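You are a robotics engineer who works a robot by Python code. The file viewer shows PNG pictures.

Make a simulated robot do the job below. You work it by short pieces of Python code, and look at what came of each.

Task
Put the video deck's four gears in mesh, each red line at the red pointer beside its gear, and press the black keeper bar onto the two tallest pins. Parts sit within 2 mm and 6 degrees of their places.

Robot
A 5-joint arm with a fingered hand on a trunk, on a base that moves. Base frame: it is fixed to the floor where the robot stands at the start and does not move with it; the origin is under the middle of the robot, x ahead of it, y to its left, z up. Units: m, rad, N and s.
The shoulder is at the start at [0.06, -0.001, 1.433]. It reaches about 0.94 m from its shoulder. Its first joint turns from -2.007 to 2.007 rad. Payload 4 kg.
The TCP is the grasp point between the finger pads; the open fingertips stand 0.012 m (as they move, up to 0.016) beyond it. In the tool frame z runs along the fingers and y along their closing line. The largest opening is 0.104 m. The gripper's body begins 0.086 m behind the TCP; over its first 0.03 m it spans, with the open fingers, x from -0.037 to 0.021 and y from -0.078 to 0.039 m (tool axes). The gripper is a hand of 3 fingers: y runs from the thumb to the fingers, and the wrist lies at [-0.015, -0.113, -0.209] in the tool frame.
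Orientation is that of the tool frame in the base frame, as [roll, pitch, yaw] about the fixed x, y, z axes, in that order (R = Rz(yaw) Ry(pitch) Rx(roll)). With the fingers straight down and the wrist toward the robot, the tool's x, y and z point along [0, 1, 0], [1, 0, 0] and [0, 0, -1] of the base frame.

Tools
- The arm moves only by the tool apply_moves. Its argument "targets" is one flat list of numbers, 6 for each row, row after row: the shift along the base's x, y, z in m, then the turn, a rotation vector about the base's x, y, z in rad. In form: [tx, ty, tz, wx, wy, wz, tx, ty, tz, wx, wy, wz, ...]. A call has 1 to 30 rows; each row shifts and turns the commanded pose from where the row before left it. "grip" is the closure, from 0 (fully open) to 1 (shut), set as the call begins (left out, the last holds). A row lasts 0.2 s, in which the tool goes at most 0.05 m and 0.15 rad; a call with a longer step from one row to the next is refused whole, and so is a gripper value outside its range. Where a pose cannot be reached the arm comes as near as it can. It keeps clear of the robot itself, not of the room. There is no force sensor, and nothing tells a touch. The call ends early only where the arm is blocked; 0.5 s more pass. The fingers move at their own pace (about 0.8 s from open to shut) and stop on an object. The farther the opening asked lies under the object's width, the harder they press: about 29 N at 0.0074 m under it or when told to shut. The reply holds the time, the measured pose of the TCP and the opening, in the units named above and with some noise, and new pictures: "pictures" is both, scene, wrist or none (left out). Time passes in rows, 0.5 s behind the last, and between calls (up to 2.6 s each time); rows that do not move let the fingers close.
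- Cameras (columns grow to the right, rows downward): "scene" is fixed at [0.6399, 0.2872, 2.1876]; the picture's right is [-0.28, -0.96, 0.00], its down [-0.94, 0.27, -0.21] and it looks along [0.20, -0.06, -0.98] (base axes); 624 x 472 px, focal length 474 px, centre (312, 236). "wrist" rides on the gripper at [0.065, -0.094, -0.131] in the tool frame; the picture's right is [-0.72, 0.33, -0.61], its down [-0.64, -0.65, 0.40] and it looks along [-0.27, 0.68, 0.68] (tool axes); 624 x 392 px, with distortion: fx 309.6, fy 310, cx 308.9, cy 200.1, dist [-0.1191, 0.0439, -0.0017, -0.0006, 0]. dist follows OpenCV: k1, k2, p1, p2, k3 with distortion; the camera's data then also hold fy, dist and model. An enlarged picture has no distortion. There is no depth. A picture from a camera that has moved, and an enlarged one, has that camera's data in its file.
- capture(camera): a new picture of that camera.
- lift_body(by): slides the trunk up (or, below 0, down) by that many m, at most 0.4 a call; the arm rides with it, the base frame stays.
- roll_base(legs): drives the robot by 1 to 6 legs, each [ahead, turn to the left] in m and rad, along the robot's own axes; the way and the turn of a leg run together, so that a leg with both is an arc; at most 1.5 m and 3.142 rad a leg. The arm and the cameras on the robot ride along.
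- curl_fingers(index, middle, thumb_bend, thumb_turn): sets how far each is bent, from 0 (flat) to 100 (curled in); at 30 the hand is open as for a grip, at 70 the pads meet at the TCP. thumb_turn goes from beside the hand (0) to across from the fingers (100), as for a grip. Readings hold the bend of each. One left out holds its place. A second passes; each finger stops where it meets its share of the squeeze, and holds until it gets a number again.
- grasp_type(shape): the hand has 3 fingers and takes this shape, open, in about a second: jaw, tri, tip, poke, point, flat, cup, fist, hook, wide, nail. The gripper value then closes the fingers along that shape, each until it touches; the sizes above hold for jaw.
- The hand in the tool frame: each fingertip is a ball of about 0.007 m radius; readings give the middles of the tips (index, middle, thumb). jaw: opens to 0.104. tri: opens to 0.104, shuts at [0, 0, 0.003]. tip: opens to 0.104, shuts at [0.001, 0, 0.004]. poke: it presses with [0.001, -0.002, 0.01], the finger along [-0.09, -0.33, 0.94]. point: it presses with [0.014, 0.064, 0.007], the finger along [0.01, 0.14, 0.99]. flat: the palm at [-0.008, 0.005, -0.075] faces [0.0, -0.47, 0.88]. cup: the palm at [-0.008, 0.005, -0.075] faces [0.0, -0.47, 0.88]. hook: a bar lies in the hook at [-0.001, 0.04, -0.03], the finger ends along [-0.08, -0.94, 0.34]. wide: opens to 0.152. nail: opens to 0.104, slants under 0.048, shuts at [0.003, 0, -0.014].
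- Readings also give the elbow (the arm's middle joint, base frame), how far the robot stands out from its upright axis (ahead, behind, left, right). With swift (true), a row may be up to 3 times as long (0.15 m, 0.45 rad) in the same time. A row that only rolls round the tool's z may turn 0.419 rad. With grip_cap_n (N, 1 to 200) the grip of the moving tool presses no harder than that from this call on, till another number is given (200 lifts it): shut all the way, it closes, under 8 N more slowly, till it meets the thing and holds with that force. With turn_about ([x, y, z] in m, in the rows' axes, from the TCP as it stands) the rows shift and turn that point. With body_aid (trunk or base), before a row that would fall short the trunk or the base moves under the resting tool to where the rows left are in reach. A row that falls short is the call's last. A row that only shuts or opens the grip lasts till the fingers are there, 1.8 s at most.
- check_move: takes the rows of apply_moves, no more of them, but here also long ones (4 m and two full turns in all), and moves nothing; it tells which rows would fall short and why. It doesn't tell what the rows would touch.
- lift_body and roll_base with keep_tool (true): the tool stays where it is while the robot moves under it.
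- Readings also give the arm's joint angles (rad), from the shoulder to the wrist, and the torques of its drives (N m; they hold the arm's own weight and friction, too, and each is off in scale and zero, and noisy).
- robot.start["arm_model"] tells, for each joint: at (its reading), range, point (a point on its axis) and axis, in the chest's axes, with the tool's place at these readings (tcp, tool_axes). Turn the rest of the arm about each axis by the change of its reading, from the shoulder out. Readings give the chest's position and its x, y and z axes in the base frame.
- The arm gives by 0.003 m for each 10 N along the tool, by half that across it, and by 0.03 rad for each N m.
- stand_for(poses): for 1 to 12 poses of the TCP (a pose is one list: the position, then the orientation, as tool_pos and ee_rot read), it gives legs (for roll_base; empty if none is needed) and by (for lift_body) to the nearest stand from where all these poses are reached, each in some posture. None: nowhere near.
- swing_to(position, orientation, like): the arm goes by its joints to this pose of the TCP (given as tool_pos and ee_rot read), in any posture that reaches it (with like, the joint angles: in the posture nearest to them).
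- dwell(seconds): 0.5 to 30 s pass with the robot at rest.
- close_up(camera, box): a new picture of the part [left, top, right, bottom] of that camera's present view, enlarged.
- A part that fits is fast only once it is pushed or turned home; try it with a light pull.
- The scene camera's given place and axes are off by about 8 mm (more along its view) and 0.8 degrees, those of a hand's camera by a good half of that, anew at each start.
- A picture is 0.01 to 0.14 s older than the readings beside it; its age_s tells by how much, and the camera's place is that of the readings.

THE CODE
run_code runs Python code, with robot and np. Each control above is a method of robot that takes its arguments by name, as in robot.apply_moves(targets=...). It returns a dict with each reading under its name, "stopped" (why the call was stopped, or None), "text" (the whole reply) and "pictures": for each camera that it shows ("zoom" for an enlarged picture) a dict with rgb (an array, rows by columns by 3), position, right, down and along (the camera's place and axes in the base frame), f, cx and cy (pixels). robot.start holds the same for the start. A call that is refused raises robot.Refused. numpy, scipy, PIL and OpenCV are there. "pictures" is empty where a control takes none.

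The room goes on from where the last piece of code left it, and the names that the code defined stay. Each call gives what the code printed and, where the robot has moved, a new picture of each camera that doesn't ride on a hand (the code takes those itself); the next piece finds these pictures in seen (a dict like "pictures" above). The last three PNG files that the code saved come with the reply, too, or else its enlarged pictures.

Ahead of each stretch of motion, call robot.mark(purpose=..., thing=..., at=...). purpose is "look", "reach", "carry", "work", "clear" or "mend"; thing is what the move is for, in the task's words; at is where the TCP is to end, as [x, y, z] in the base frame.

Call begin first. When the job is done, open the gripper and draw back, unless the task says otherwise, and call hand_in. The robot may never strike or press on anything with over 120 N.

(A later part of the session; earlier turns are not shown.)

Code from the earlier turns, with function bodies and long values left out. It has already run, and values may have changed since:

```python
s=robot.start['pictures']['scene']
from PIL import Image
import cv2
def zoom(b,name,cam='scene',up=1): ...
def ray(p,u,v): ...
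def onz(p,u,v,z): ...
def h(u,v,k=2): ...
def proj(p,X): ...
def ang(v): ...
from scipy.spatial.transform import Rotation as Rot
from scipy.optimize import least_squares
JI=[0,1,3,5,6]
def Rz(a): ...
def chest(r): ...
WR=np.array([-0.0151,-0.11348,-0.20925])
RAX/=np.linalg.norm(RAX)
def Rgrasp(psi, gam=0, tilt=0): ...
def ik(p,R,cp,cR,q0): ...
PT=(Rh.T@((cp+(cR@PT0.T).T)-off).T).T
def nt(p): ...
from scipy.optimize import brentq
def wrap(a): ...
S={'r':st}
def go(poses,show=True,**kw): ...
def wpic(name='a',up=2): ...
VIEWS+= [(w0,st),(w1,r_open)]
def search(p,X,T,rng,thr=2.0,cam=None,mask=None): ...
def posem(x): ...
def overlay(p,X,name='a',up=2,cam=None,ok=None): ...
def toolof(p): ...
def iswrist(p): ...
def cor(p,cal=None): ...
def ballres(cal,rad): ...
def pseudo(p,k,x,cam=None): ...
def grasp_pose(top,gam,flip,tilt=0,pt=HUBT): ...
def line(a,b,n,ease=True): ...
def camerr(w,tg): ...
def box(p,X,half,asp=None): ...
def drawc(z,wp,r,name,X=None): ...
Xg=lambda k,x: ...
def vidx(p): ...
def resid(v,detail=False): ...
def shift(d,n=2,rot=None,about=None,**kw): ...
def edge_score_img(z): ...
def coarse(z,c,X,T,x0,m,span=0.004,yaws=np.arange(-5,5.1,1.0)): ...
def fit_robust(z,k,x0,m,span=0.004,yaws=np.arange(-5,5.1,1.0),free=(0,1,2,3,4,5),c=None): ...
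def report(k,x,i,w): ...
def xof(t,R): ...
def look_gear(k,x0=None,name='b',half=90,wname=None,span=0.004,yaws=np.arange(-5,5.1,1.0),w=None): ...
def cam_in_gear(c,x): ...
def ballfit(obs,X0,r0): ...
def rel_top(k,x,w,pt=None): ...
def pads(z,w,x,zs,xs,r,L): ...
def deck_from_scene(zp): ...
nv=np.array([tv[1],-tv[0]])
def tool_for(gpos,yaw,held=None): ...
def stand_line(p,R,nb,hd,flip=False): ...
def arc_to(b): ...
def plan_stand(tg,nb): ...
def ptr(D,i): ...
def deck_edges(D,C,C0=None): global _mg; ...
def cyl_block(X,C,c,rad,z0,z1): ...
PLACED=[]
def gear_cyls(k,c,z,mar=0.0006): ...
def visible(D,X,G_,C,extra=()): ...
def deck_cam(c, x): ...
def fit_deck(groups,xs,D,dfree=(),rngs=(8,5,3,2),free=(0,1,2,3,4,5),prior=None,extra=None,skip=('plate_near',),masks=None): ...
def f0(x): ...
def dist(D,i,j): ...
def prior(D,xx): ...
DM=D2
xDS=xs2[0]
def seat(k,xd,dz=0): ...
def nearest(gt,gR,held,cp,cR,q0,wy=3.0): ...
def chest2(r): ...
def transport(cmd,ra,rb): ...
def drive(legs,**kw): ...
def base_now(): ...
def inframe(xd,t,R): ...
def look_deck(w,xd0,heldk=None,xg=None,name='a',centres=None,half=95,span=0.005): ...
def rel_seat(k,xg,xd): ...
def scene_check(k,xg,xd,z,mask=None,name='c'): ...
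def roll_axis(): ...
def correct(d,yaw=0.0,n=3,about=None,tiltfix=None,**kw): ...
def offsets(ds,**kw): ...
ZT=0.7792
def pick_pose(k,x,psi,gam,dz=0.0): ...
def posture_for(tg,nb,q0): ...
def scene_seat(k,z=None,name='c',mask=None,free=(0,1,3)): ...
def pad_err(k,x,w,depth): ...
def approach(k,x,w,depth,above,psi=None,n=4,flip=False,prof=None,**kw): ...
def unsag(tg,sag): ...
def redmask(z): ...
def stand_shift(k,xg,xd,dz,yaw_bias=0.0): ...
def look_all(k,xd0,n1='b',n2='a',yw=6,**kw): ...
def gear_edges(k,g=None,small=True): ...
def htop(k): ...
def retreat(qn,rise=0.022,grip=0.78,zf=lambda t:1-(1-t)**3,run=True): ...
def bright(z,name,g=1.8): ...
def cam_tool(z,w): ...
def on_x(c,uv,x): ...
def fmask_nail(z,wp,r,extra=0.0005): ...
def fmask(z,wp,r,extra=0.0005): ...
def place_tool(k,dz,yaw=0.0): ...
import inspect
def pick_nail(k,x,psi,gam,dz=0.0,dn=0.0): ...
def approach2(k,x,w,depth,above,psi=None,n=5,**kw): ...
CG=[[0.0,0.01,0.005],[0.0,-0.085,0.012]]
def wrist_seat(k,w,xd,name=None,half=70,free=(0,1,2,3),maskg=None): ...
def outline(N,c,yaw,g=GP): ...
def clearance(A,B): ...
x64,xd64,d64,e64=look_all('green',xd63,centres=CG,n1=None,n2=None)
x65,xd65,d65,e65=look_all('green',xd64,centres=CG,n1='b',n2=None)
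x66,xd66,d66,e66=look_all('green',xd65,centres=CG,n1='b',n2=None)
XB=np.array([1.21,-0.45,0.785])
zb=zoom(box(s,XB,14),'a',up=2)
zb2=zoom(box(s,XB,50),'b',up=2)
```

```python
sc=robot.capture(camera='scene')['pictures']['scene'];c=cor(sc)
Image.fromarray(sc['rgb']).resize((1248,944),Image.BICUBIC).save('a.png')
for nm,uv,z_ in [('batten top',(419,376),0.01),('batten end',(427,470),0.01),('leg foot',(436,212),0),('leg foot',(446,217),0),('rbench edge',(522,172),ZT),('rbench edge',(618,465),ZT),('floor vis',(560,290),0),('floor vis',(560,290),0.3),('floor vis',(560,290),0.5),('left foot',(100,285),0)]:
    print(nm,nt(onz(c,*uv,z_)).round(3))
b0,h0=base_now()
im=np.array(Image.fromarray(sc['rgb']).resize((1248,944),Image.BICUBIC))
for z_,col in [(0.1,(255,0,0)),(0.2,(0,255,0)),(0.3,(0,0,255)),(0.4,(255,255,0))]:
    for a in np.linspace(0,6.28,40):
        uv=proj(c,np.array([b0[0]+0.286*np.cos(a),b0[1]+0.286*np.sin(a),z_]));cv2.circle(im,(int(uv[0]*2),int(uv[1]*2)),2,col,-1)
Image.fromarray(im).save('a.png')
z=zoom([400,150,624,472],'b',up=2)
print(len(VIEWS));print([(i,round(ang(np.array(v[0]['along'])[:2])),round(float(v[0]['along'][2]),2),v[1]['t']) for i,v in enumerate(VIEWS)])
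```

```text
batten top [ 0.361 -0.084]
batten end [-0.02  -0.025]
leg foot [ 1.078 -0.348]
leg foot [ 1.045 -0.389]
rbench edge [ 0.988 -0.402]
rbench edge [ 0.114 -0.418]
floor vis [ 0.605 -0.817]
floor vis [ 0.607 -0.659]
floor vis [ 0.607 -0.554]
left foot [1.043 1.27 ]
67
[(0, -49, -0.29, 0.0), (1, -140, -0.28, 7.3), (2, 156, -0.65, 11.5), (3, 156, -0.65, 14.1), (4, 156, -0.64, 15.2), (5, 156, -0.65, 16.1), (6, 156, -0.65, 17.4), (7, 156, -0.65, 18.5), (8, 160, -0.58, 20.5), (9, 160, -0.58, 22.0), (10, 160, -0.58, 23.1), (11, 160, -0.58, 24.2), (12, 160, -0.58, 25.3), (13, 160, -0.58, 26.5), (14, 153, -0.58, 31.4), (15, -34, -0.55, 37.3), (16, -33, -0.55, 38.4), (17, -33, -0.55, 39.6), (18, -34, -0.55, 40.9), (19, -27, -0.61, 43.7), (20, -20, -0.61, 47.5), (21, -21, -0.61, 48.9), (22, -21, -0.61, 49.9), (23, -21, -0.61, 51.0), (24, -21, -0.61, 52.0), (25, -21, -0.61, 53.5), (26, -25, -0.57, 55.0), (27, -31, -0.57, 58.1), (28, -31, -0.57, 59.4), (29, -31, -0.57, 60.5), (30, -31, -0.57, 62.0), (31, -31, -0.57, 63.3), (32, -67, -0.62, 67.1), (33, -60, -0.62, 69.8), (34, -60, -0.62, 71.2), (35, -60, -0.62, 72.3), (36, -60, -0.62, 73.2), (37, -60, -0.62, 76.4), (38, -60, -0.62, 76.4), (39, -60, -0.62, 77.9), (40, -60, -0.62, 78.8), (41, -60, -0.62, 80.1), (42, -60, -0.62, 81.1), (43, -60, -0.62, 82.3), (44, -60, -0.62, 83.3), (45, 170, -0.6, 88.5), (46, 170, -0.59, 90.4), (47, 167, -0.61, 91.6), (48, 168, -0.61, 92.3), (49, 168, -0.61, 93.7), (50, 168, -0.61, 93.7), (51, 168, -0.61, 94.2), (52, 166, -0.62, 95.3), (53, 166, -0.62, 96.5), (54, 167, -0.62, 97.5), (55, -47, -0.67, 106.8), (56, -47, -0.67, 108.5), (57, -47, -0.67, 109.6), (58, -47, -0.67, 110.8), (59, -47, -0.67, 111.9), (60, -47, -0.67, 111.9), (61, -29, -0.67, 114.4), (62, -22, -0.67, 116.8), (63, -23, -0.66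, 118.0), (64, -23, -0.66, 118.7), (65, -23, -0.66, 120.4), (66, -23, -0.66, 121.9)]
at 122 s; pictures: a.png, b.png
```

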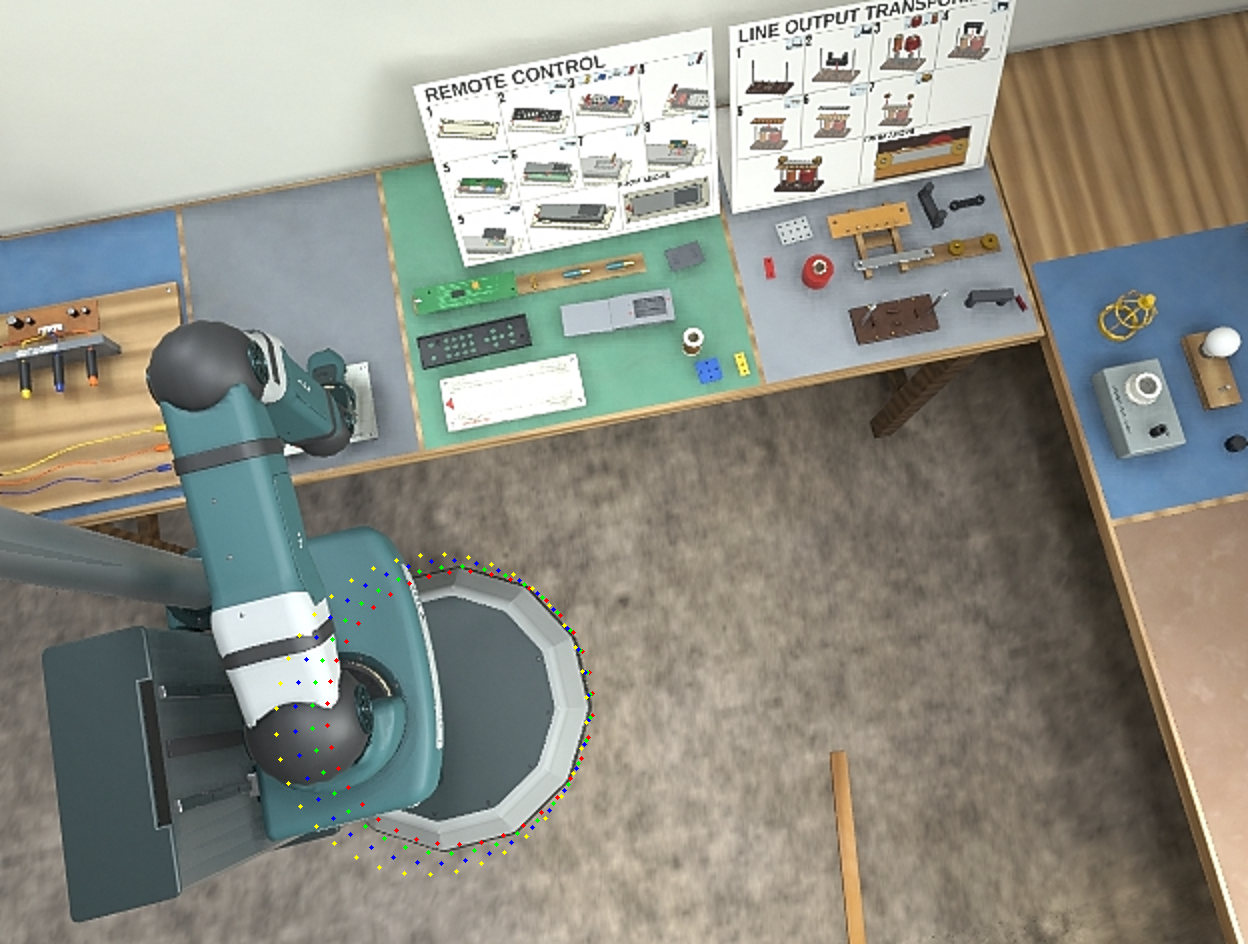

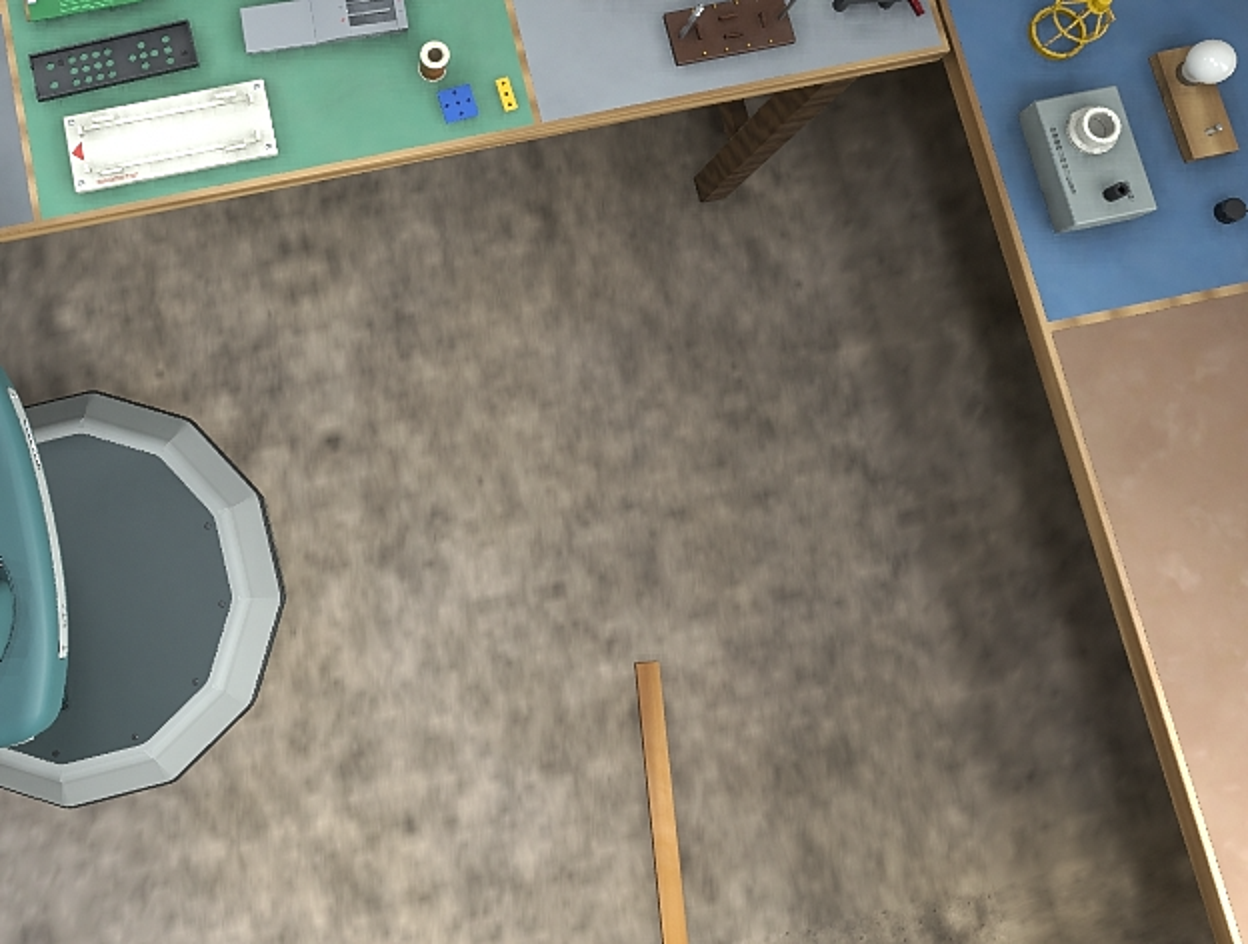

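```python
def draw_stand(p,name,nb=0.67,tb=-0.28):
    c=cor(p);im=np.array(Image.fromarray(p['rgb']).resize((1248,784),Image.BICUBIC)).astype(float);im=(255*(im/255)**0.7).astype(np.uint8)
    tv=np.array([-nv[1],nv[0]]);bc=nb*nv[:2]+tb*tv
    for z_,col in [(0.0,(255,0,0)),(0.3,(0,255,0))]:
        for a in np.linspace(0,6.28,60):
            X=np.array([bc[0]+0.286*np.cos(a),bc[1]+0.286*np.sin(a),z_])
            d=X-c['position']
            if d@c['along']/np.linalg.norm(d)>0.55:
                uv=proj(c,X);cv2.circle(im,(int(uv[0]*2),int(uv[1]*2)),2,col,-1)
    Image.fromarray(im).save(name+'.png')
draw_stand(VIEWS[0][0],'a');draw_stand(VIEWS[1][0],'b');draw_stand(VIEWS[45][0],'c')
```

```text
at 122 s; pictures: a.png, b.png, c.png
```

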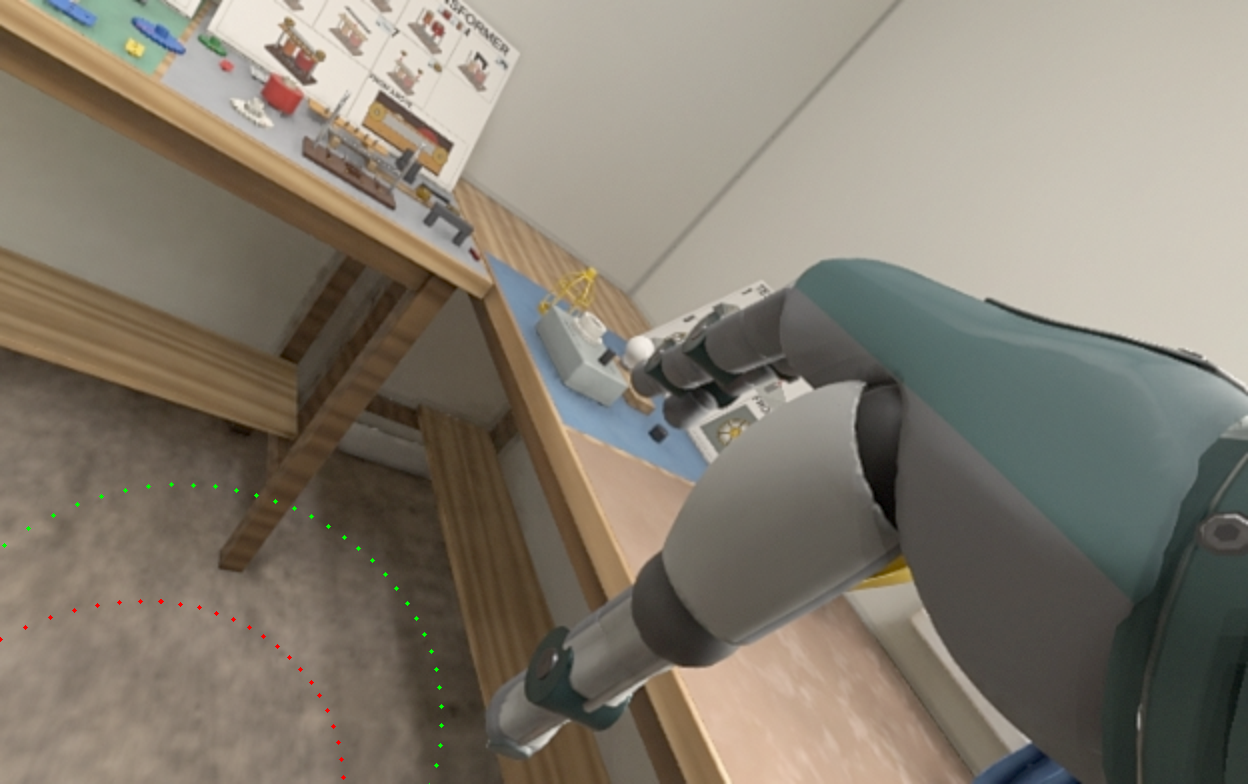

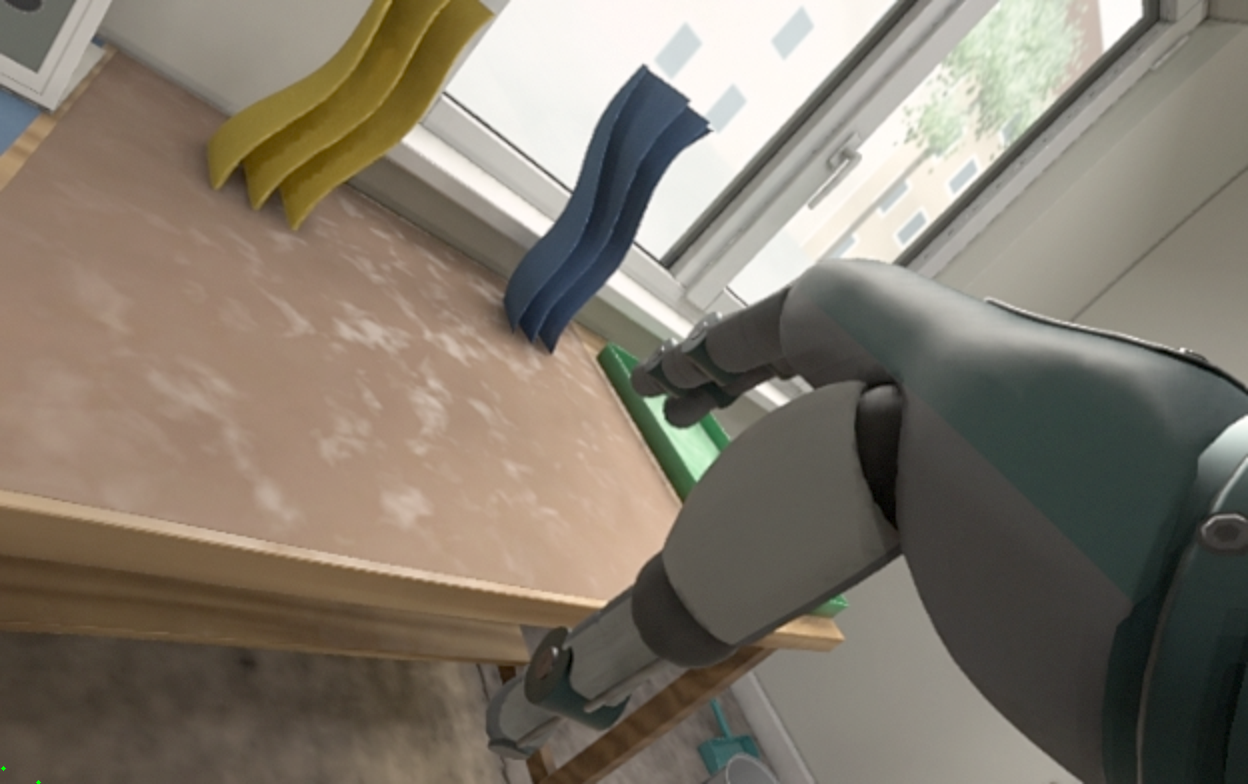

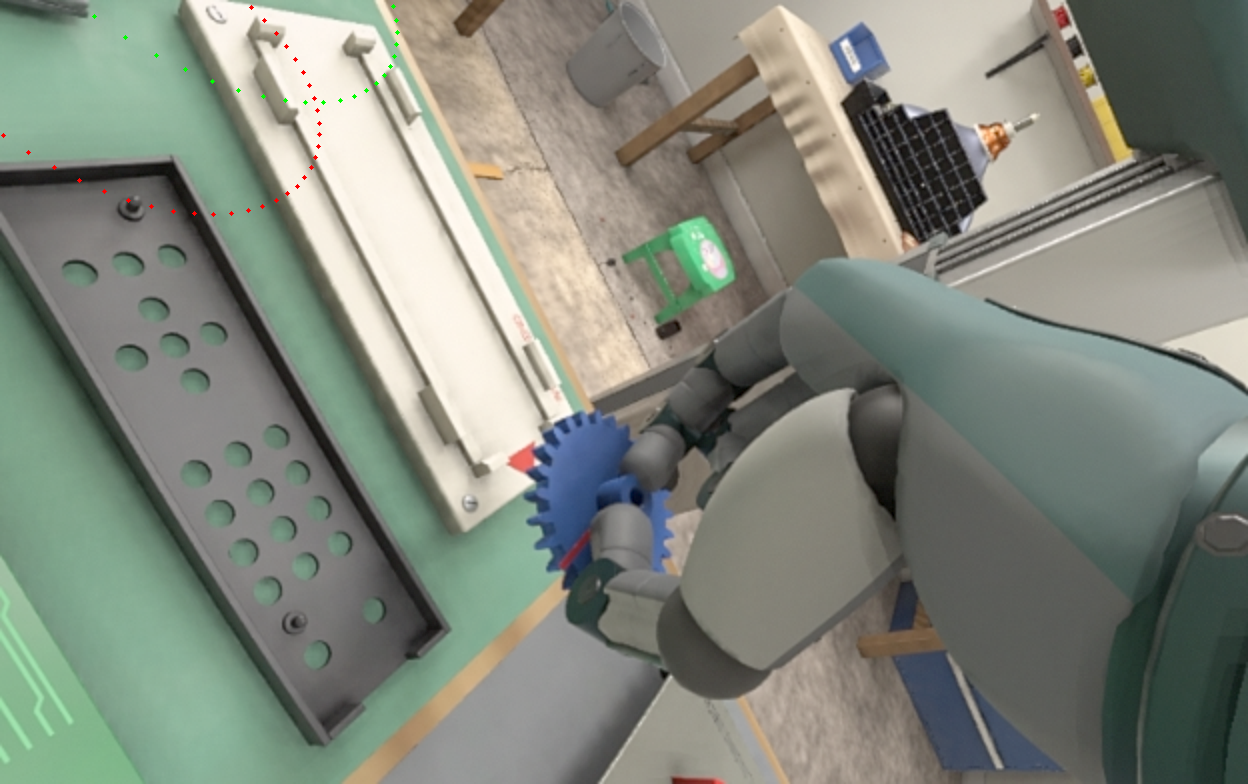

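```python
BP=dict(a=float(np.hypot(DM['x3']-DM['x2'],DM['y3']-DM['y2'])/2),re=0.008,ri=0.0028,w=0.0055,l=0.0148,th=0.006)
def bar_edges(g,C):
    """edges of the bar in its own frame (origin: middle of the underside) that are seen from C"""
    X=[];T=[];tag=[]
    def add(p,t,n): X.append(p);T.append(t);tag.append(n)
    for sg in(-1,1):
        c=np.array([sg*g['a'],0,0]);d=C[:2]-c[:2];d/=np.linalg.norm(d)
        for a in np.radians(np.arange(0,360,7.5)):
            e=np.array([np.cos(a),np.sin(a),0]);t=np.array([-e[1],e[0],0])
            if -sg*e[0]<np.cos(np.radians(50)):
                add(c+g['re']*e+[0,0,g['th']],t,'ring')
                if e[:2]@d>0.25 and -sg*e[0]<np.cos(np.radians(58)): add(c+g['re']*e,t,'ringb')
        for a in np.radians(np.arange(0,360,15)):
            e=np.array([np.cos(a),np.sin(a),0]);add(c+g['ri']*e+[0,0,g['th']],np.array([-e[1],e[0],0]),'hole')
    for sg in(-1,1):
        for x_ in np.linspace(-0.0125,0.0125,18):
            add(np.array([x_,sg*g['w'],g['th']]),np.array([1.,0,0]),'side')
            if sg*C[1]>g['w']+0.2*abs(C[2]): add(np.array([x_,sg*g['w'],0]),np.array([1.,0,0]),'sideb')
    return np.array(X),np.array(T),np.array(tag)
def fit_bar(p,x0,free=(0,1,2,3,4,5),rngs=(8,5,3,2),cam=None,mask=None,thr=1.2,gfree=(),g=None):
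    x=np.array(x0,float);g=dict(g or BP);c=cam or cor(p);free=list(free)
    t,R=posem(x);C=R.T@(c['position']-t);g0=dict(g)
    for rg in rngs:
        X,T,tag=bar_edges(g,C);t,R=posem(x)
        uv,n,ok,b=search(p,t+X@R.T,T@R.T,rg,thr,c,mask)
        def f(v):
            xx=x.copy();xx[free]=v[:len(free)];XX=X
            if gfree:
                gg=dict(g)
                for nm,val in zip(gfree,v[len(free):]): gg[nm]=val
                XX=bar_edges(gg,C)[0]
                if len(XX)!=len(X): XX=X
            t,R=posem(xx);return ((proj(c,t+XX@R.T)-uv)*n).sum(1)[ok]
        v0=np.r_[x[free],[g[nm] for nm in gfree]];sc_=np.r_[np.array([1e-3,1e-3,1e-3,.03,.03,.03])[free],[1e-4]*len(gfree)]
        r=least_squares(f,v0,loss='cauchy',f_scale=max(0.4,rg/5),x_scale=sc_);x[free]=r.x[:len(free)]
        for nm,val in zip(gfree,r.x[len(free):]): g[nm]=val
    res=f(r.x);t,R=posem(x);X=bar_edges(g,C)[0];inl=np.zeros(len(X),bool);inl[np.where(ok)[0][np.abs(res)<1]]=True
    return x,dict(g=g,X=t+X@R.T,ok=inl,med=np.median(np.abs(res)),n=int(inl.sum()))
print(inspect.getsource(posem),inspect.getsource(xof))
c=cor(zb);A=onz(c,*h(417,535),ZT+0.006);B=onz(c,*h(822,445),ZT+0.006);print(A,B,np.linalg.norm(A-B))
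x0=np.r_[(A+B)[:2]/2,ZT,np.radians(ang((A-B)[:2])),0,0]
xB,i=fit_bar(zb,x0,free=(0,1,3),gfree=('a','re','ri','w','th'),rngs=(6,4,3,2));print(xB[:3].round(4),np.degrees(xB[3]),nt(xB),{k:round(v*1e3,2) for k,v in i['g'].items()},i['med'],i['n'])
overlay(zb,i['X'],'a',cam=c,ok=i['ok'])
```

```text
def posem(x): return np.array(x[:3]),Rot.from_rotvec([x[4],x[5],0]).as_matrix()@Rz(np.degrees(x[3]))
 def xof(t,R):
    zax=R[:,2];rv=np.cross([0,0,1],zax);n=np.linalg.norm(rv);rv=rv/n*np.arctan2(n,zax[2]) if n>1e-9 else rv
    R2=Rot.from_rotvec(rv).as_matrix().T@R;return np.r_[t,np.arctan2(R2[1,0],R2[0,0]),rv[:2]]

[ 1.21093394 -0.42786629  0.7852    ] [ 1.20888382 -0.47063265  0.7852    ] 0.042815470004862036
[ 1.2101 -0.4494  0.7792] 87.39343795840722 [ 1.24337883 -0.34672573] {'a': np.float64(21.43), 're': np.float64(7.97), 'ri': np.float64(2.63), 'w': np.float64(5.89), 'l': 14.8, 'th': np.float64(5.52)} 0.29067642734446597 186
at 122 s; pictures: a.png
```

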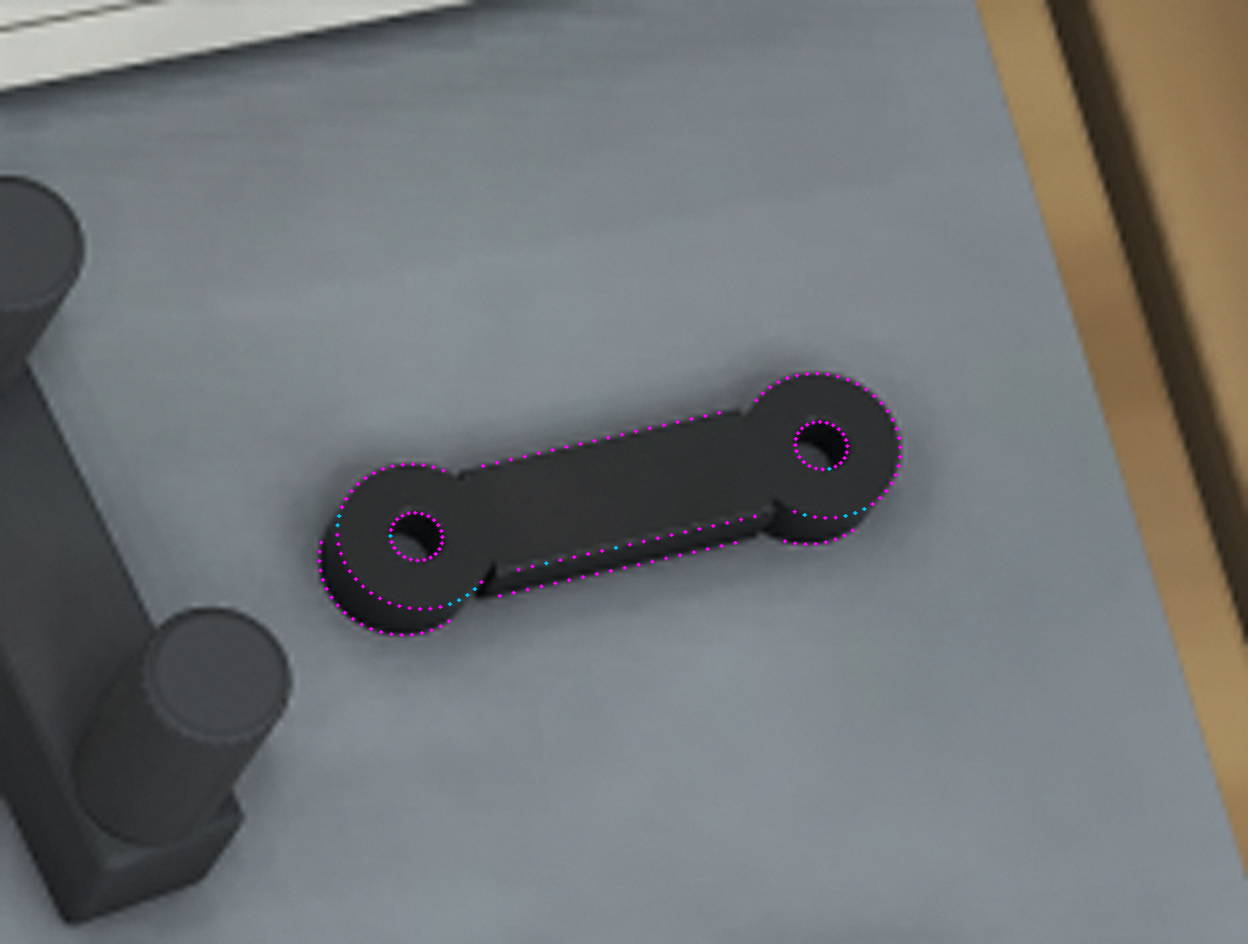

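```python
BP.update(ri=0.00265,w=0.006,th=0.0055)
BARC=np.array([0.003,-0.002,-0.006])   # tool point that is to meet the middle of the bar's underside
def pick_bar(x,dz=0.0,gam=0):
    R=Rgrasp(np.degrees(x[3])-90,gam);return np.r_[x[:2],ZT+dz]-R@BARC,R
tgB=unsag(pick_bar(xB),(0,0,0.5))
b,hd,leg,q,e=posture_for(tgB,0.675,S['r']['joint angles']);print('base',nt(b).round(3),hd,leg,q[JI].round(3),e)
u=tgB[1][:,1]
hov=(tgB[0]-0.04*u+[0,0,0.082],tgB[1])
qn,e=ik(*hov,np.r_[b,chest(S['r'])[0][2]],Rz(hd),q);print(qn[JI].round(3),e,nt(hov[0]),hov[0][2])
poses=retreat(qn,rise=0.030)
for P in poses: print(np.r_[nt(P[0]),P[0][2]].round(3))
```

```text
base [ 0.675 -0.322] -92.04308167325664 [1.0297146168564566, 0.0002476271822107341] [-1.552  1.288  1.62  -0.413 -0.   ] 1.1631345669955692e-06
[-1.552  1.023  1.924 -0.451 -0.   ] 1.2518457853620015e-06 [ 1.20550904 -0.35082333] 0.8552
tcp [1.112 0.691 0.842] wrist [0.996 0.668 1.049] elbow [0.94  0.665 1.401] cam [1.013 0.75  0.972] [-1.58  1.04  2.05 -0.61  0.02]
tcp [1.121 0.688 0.848] wrist [1.005 0.667 1.056] elbow [0.937 0.663 1.406] cam [1.023 0.748 0.979] [-1.57  1.02  2.03 -0.57  0.02]
tcp [1.13  0.686 0.852] wrist [1.015 0.665 1.06 ] elbow [0.936 0.661 1.408] cam [1.032 0.746 0.983] [-1.57  1.01  2.01 -0.54  0.01]
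tcp [1.139 0.683 0.854] wrist [1.024 0.663 1.063] elbow [0.936 0.66  1.408] cam [1.041 0.744 0.985] [-1.56  1.01  1.98 -0.51  0.01]
tcp [1.147 0.68  0.855] wrist [1.034 0.661 1.064] elbow [0.937 0.658 1.407] cam [1.051 0.742 0.986] [-1.56  1.02  1.95 -0.48  0.  ]
tcp [1.156 0.678 0.855] wrist [1.043 0.659 1.064] elbow [0.938 0.656 1.405] cam [1.06  0.74  0.986] [-1.55  1.02  1.92 -0.45 -0.  ]
7
[1.112 0.691 0.812]
[1.112 0.691 0.812]
[1.112 0.691 0.812]
[1.112 0.691 0.818]
[1.112 0.691 0.842]
[1.133 0.685 0.853]
[1.156 0.678 0.855]
at 122 s; pictures: none, as the robot has not moved
```

```python
tgB=unsag(pick_bar(xB,gam=-3),(0,0,0.5))
b,hd,leg,q,e=posture_for(tgB,0.675,S['r']['joint angles']);print('base',nt(b).round(3),hd,leg,q[JI].round(3),e)
assert nt(b)[1]>-0.30
hov=(tgB[0]-0.04*u+[0,0,0.082],tgB[1])
qn,e=ik(*hov,np.r_[b,chest(S['r'])[0][2]],Rz(hd),q)
poses=retreat(qn,rise=0.030)
robot.mark(purpose='clear',thing='green gear',at=[float(v) for v in poses[-1][0]])
r=go(poses,grip=0.785)
if not r['stopped']:
    w67=wpic('b')
    robot.mark(purpose='reach',thing='black keeper bar',at=[float(v) for v in hov[0]])
    b,hd,leg=plan_stand(tgB,0.675);print(leg)
    r=drive([leg])
    w68=wpic('a')
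for k in PLACED: scene_seat(k,name=None)
z=zoom(box(s,xDS[:3]+[0,-0.04,0.01],40),'c',up=2)
```

```text
base [ 0.675 -0.28 ] -91.809293175171 [0.9876328277620564, 0.00432800622709744] [-1.479  1.286  1.623 -0.416 -0.087] 5.327448348389832e-07
tcp [1.112 0.691 0.842] wrist [0.996 0.668 1.049] elbow [0.94  0.665 1.401] cam [1.013 0.75  0.972] [-1.58  1.04  2.05 -0.61  0.02]
tcp [1.121 0.68  0.848] wrist [1.005 0.661 1.056] elbow [0.937 0.658 1.406] cam [1.023 0.741 0.978] [-1.56  1.02  2.03 -0.57 -0.  ]
tcp [1.13  0.669 0.852] wrist [1.015 0.653 1.061] elbow [0.936 0.652 1.408] cam [1.033 0.732 0.981] [-1.54  1.01  2.01 -0.54 -0.02]
tcp [1.139 0.657 0.854] wrist [1.024 0.645 1.063] elbow [0.936 0.645 1.409] cam [1.042 0.723 0.983] [-1.52  1.01  1.99 -0.51 -0.05]
tcp [1.148 0.645 0.855] wrist [1.034 0.636 1.065] elbow [0.937 0.639 1.408] cam [1.051 0.713 0.983] [-1.5   1.01  1.96 -0.48 -0.07]
tcp [1.156 0.633 0.855] wrist [1.043 0.627 1.065] elbow [0.937 0.632 1.406] cam [1.06  0.703 0.983] [-1.47  1.02  1.93 -0.45 -0.09]
7
t 124.2 pos [1.2066 0.5322 0.858 ] err mm [ 1.8 -2.1  2.6] rot err deg [-0.45 -0.53  0.23] w 0.0241
  q [-1.471, 1.021, 0.0, 1.922, 0.0, -0.459, -0.101] tq [1.01, -25.08, 0.66, -3.1, -0.08, -0.69, -0.11] tips [[0.0021, 0.0191, -0.0132], [-0.0088, -0.004, -0.0467], [0.0027, -0.0189, -0.0152]] [71.0, 93.0, 50.0, 100.0]
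[0.9880363944678291, 0.0037510750529395594]
t 129.1 base [ 0.6409 -0.3237] -92.84 nt [ 0.6657 -0.269 ] stopped None tool [1.1641, -0.4526, 0.8573] cmd [ 1.1612 -0.449   0.8554] chest z [0.0002, -0.0009, 1.0]
white scene vs seat mm [ 0.23 -0.11  0.  ] yaw 2.1 0.24 309
yel scene vs seat mm [-0.01 -0.11  0.  ] yaw -2.47 0.25 329
blue scene vs seat mm [-0.08 -0.    0.  ] yaw 1.44 0.26 292
green scene vs seat mm [0.14 0.03 0.  ] yaw -3.52 0.29 195
at 129 s; pictures: scene, b.png, a.png, c.png
```

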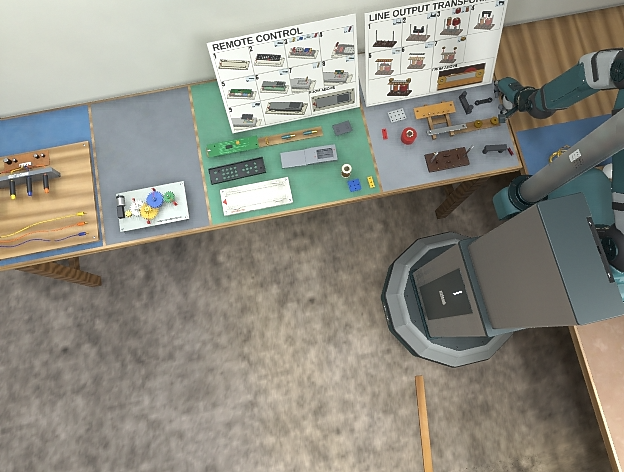

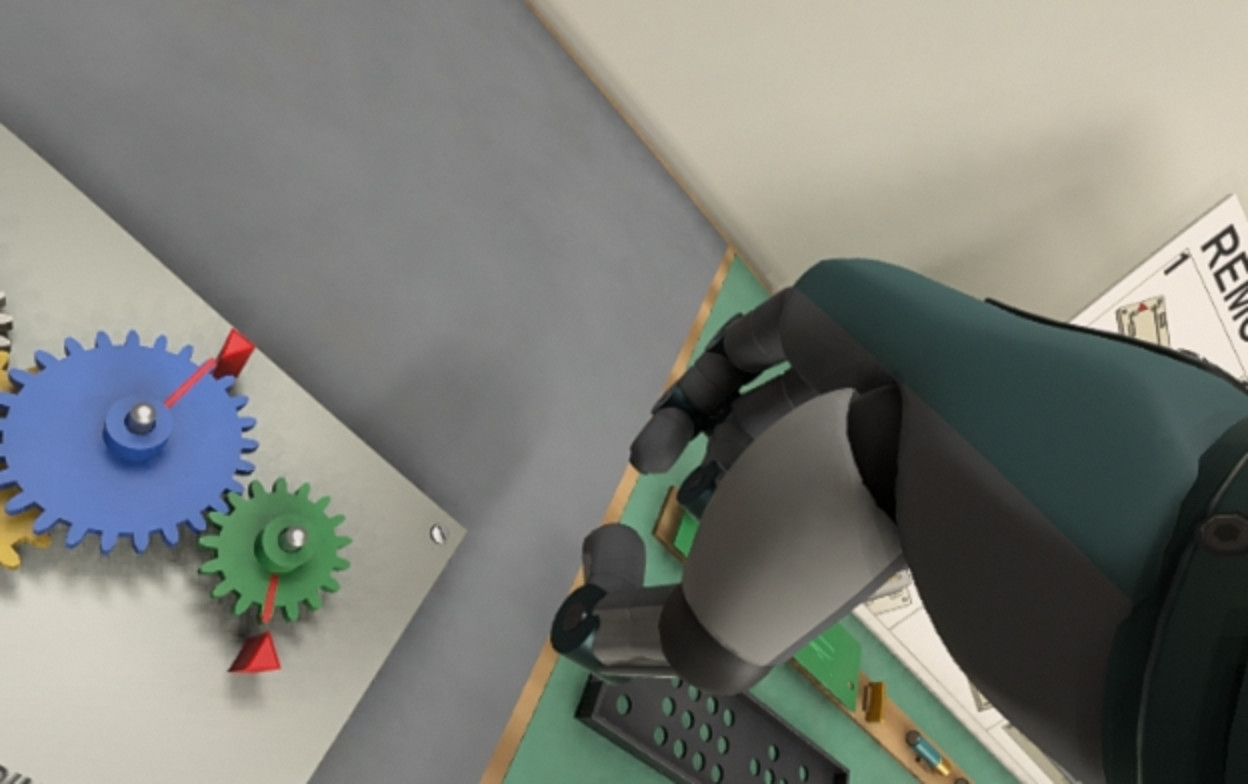

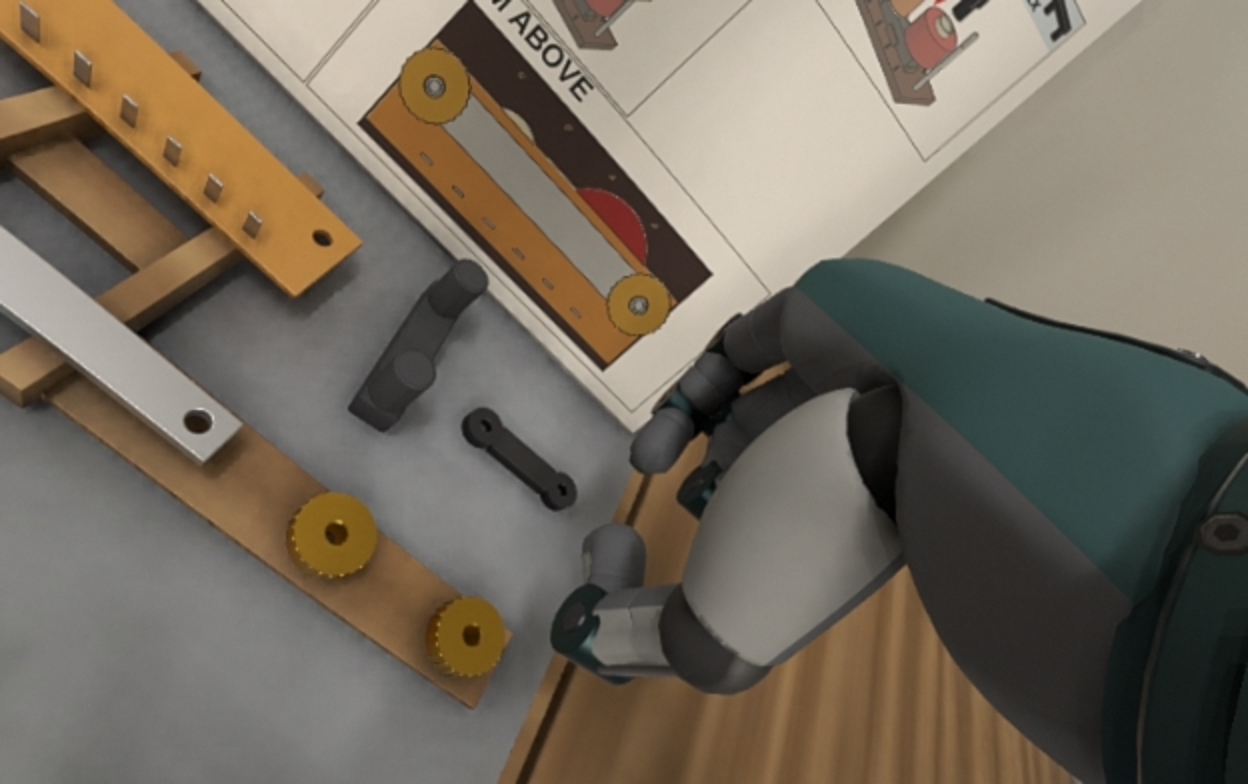

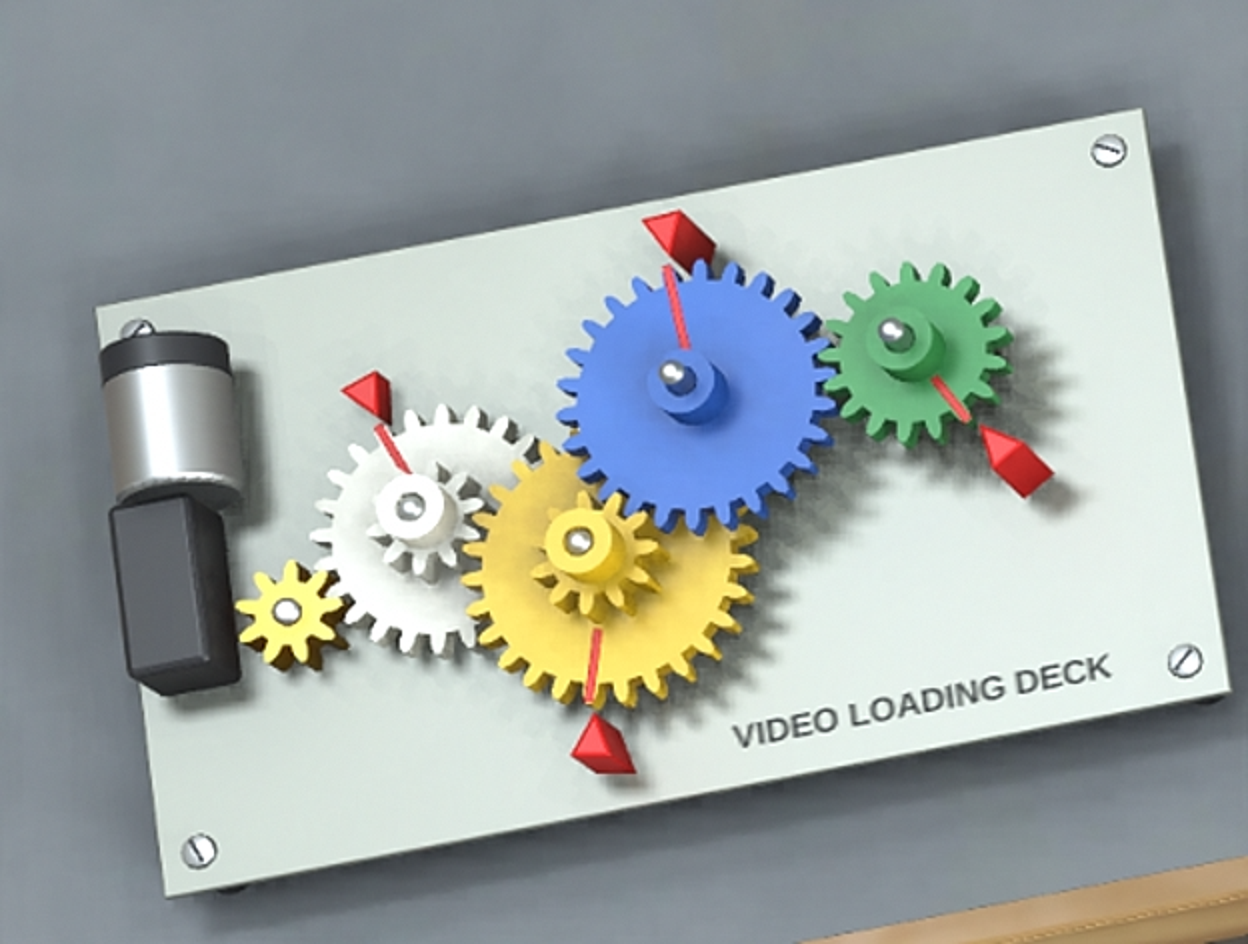

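```python
def look_bar(x0=None,name='b',half=80,wname=None,span=0.004,yaws=np.arange(-4,4.1,1.0),w=None,free=(0,1,2,3,4,5),gfree=(),ex=0.0005):
    w=w or wpic(wname)
    if x0 is None: tt,Rt=toolof(w);x0=xof(tt+Rt@S['held'][0],Rt@S['held'][1])
    z=zoom(box(w,posem(x0)[0]+[0,0,0.003],half),None,cam='wrist');m=fmask(z,w,S['r'],ex);c=cor(z)
    t,R=posem(x0);X,T,tag=bar_edges(BP,R.T@(c['position']-t));res=[]
    for sc_,x in coarse(z,c,X,T,x0,m,span,yaws)[:3]:
        x,i=fit_bar(z,x,free=free,rngs=(6,4,2.5,1.5),cam=c,mask=m,gfree=gfree);res.append((i['n']*(1.2-i['med']),x,i))
    res.sort(key=lambda a:-a[0]);_,x,i=res[0]
    if name:
        zz=dict(z);zz['rgb']=(255*(z['rgb']/255.)**0.55).astype(np.uint8);overlay(zz,i['X'],name,cam=c,ok=i['ok'])
    tt,Rt=toolof(w);t,R=posem(x);Rg=Rt.T@R
    print('bar pos',x[:3].round(4),'yaw',np.degrees(x[3]).round(2),'tilt',np.degrees(x[4:]).round(2),'fit',round(i['med'],2),i['n'],{k:round(i['g'][k]*1e3,2) for k in gfree})
    print('  underside in tool',(Rt.T@(t-tt)*1e3).round(2),'long axis',Rg[:,0].round(4),'up',Rg[:,2].round(4))
    S['held']=(Rt.T@(t-tt),Rg);S['w']=w
    return x,w,z
x68,w68,z68=look_bar(xB,half=45,w=w68,span=0.006,free=(0,1,2,3),gfree=('re','ri','w','th'))
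```

```text
bar pos [ 1.2116 -0.4495  0.7782] yaw 87.53 tilt [0. 0.] fit 0.24 179 {'re': np.float64(8.0), 'ri': np.float64(2.59), 'w': np.float64(5.82), 'th': np.float64(5.8)}
  underside in tool [10.7  47.64 78.72] long axis [ 0.9977 -0.0253 -0.0621] up [-0.0619  0.0105 -0.998 ]
at 129 s; pictures: b.png
```

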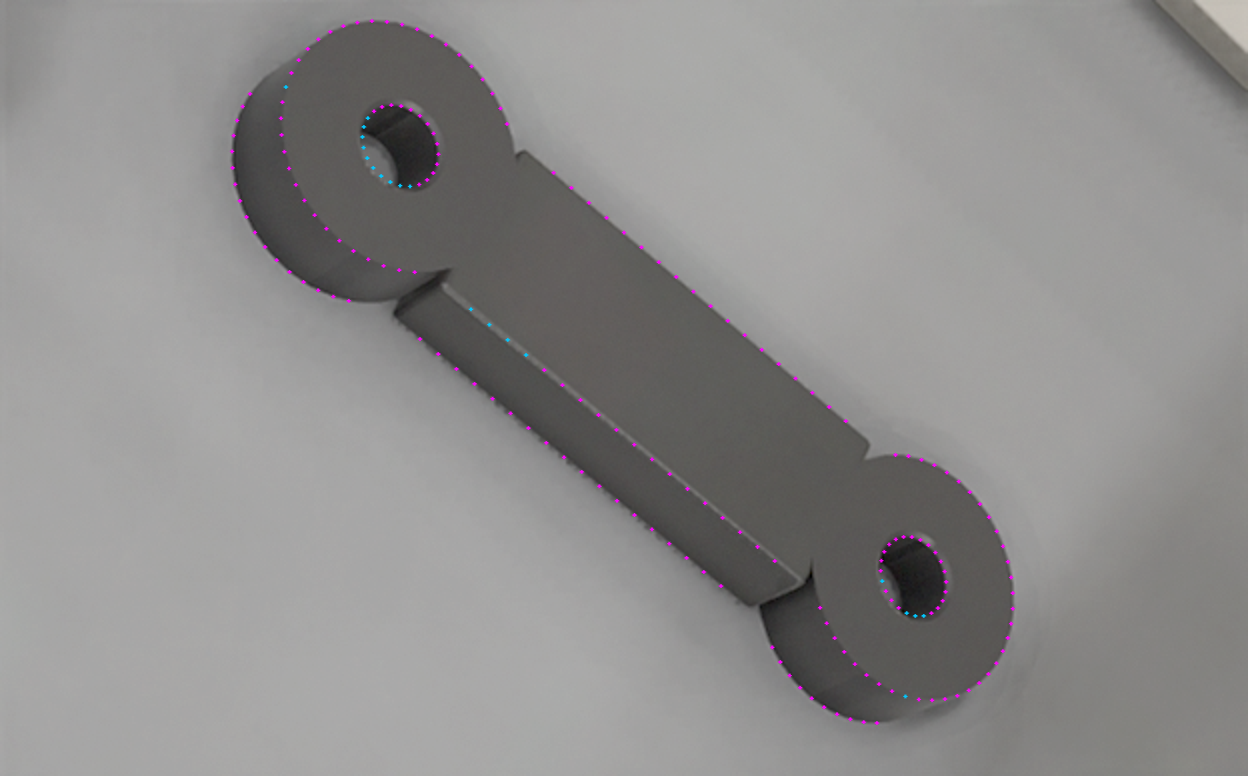

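```python
BP.update(ri=0.0026,w=0.00585,th=0.0059)
cw=cor(w68);cs=cor(zb2)
obs={}
for nm,a,b_ in [('nut1',(336,532),(555,748)),('nut2',(471,635),(762,708)),('post1',(413,371),(466,545)),('post2',(468,276),(385,378)),('postercorner',(633,431),(716,256))]:
    o1,d1=ray(cw,*h(*a));o2,d2=ray(cs,*h(*b_));A_=np.c_[d1,-d2];l=np.linalg.lstsq(A_,o2-o1,rcond=None)[0];X=o1+d1*l[0];obs[nm]=X
    print(nm,nt(X).round(4),round(X[2]-ZT,4),'gap',np.linalg.norm(X-o2-d2*l[1]).round(4))
p_,R_=pick_bar(x68,gam=-3);tp=np.array(S['r']['fingertips'])
pts={'thumb tip':(tp[2],0.008),'thumb ip':(tp[2]+[0,-0.026,-0.013],0.012),'thumb mid':(np.array([-0.002,-0.036,-0.06]),0.015),'idx dip':(tp[0]+[0,0.015,-0.009],0.009),'idx pip':(tp[0]+[0,0.025,-0.03],0.011)}
for k,(v,rad) in pts.items():
    X=p_+R_@v;out=[]
    for nm,r_ in [('nut1',0.013),('nut2',0.013),('post1',0.0075),('post2',0.0075)]:
        dxy=max(np.linalg.norm((X-obs[nm])[:2])-r_,0);dz=max(X[2]-obs[nm][2],0);out.append(round((np.hypot(dxy,dz)-rad)*1e3,1))
    print(k,nt(X).round(3),round(X[2]-ZT,3),out,'poster',round((nt(obs['postercorner'])[0]+0.43*(X[2]-ZT)-nt(X)[0])*0.92*1e3-rad*1e3,1))
```

```text
nut1 [ 1.1672 -0.3029] 0.0189 gap 0.0003
nut2 [ 1.1656 -0.3557] 0.0229 gap 0.0
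post1 [ 1.2182 -0.2876] 0.0352 gap 0.0007
post2 [ 1.2669 -0.2789] 0.0354 gap 0.0011
postercorner [ 1.2965 -0.3845] 0.0097 gap 0.0009
thumb tip [ 1.228 -0.347] 0.009 [np.float64(54.2), np.float64(41.9), np.float64(44.9), np.float64(63.1)] poster 58.7
thumb ip [ 1.202 -0.348] 0.022 [np.float64(31.7), np.float64(12.3), np.float64(42.6), np.float64(75.0)] poster 83.7
thumb mid [ 1.211 -0.35 ] 0.054 [np.float64(47.4), np.float64(30.3), np.float64(43.7), np.float64(70.2)] poster 85.1
idx dip [ 1.281 -0.345] 0.016 [np.float64(99.4), np.float64(93.8), np.float64(68.8), np.float64(51.3)] poster 11.7
idx pip [ 1.291 -0.344] 0.037 [np.float64(107.7), np.float64(102.7), np.float64(73.4), np.float64(50.7)] poster 8.9
at 129 s; pictures: none, as the robot has not moved
```

```python
def goto_pt(target,pt,w,psi=None,n=6,hfrac=0.8,run=True,pitch=0.0,**kw):
    """bring tool point pt to target (as measured in picture w), closing line level at azimuth psi"""
    tt,Ra=toolof(w);d=target-tt-Ra@pt;p,R=S['cmd'];tgt=p+R@pt+d
    cp,cR=chest2(S['r']);psi_c=ang(R[:,1])+(0 if psi is None else wrap(psi-ang(Ra[:,1])))
    def mis(g):
        R2=Rgrasp(psi_c,g,pitch);w_=tgt-R2@pt+R2@WR;return wrap(ang(w_[:2]-(cp+cR@PT[1])[:2])-ang(R2@RAX))
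    g=brentq(mis,-35,35);R2=Rgrasp(psi_c,g,pitch);p2=tgt-R2@pt;print('  move',(d*1e3).round(2),'lean',round(g,2),'psi',round(psi_c,2))
    rv=Rot.from_matrix(R2@R.T).as_rotvec();out=[];sm=lambda t:(1-np.cos(np.pi*min(t,1)))/2
    for t in np.linspace(0,1,n+1):
        a=sm(t/hfrac);b_=sm(t);out.append((p+(p2-p)*[a,a,b_],Rot.from_rotvec(rv*a).as_matrix()@R))
    return go(out,**kw) if run else out
robot.mark(purpose='reach',thing='black keeper bar',at=[1.213,-0.452,0.773])
r=goto_pt(x68[:3]+[0,0,0.0045],BARC+[0,0.001,0],w68,psi=np.degrees(x68[3])-90,n=7)
x69,w69,z69=look_bar(x68,half=90,wname='a',free=(0,1,2,3))
```

```text
move [ 49.58  -0.94 -80.02] lean -3.75 psi -2.79
t 131.0 pos [ 1.2148 -0.4524  0.778 ] err mm [ 3.9 -2.4  2.6] rot err deg [-0.29 -0.53  0.03] w 0.0241
  q [-1.482, 1.292, 0.0, 1.583, 0.0, -0.393, -0.115] tq [0.58, -27.09, 0.19, -3.86, -0.07, -0.57, -0.08] tips [[0.0021, 0.0191, -0.0132], [-0.0088, -0.004, -0.0467], [0.0027, -0.0189, -0.0152]] [71.0, 93.0, 50.0, 100.0]
bar pos [ 1.212  -0.4493  0.7781] yaw 87.29 tilt [0. 0.] fit 0.17 115 {}
  underside in tool [ 2.21 -1.76 -0.83] long axis [ 0.9975  0.0002 -0.0713] up [-0.0713  0.0114 -0.9974]
at 131 s; pictures: scene, a.png, b.png
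```

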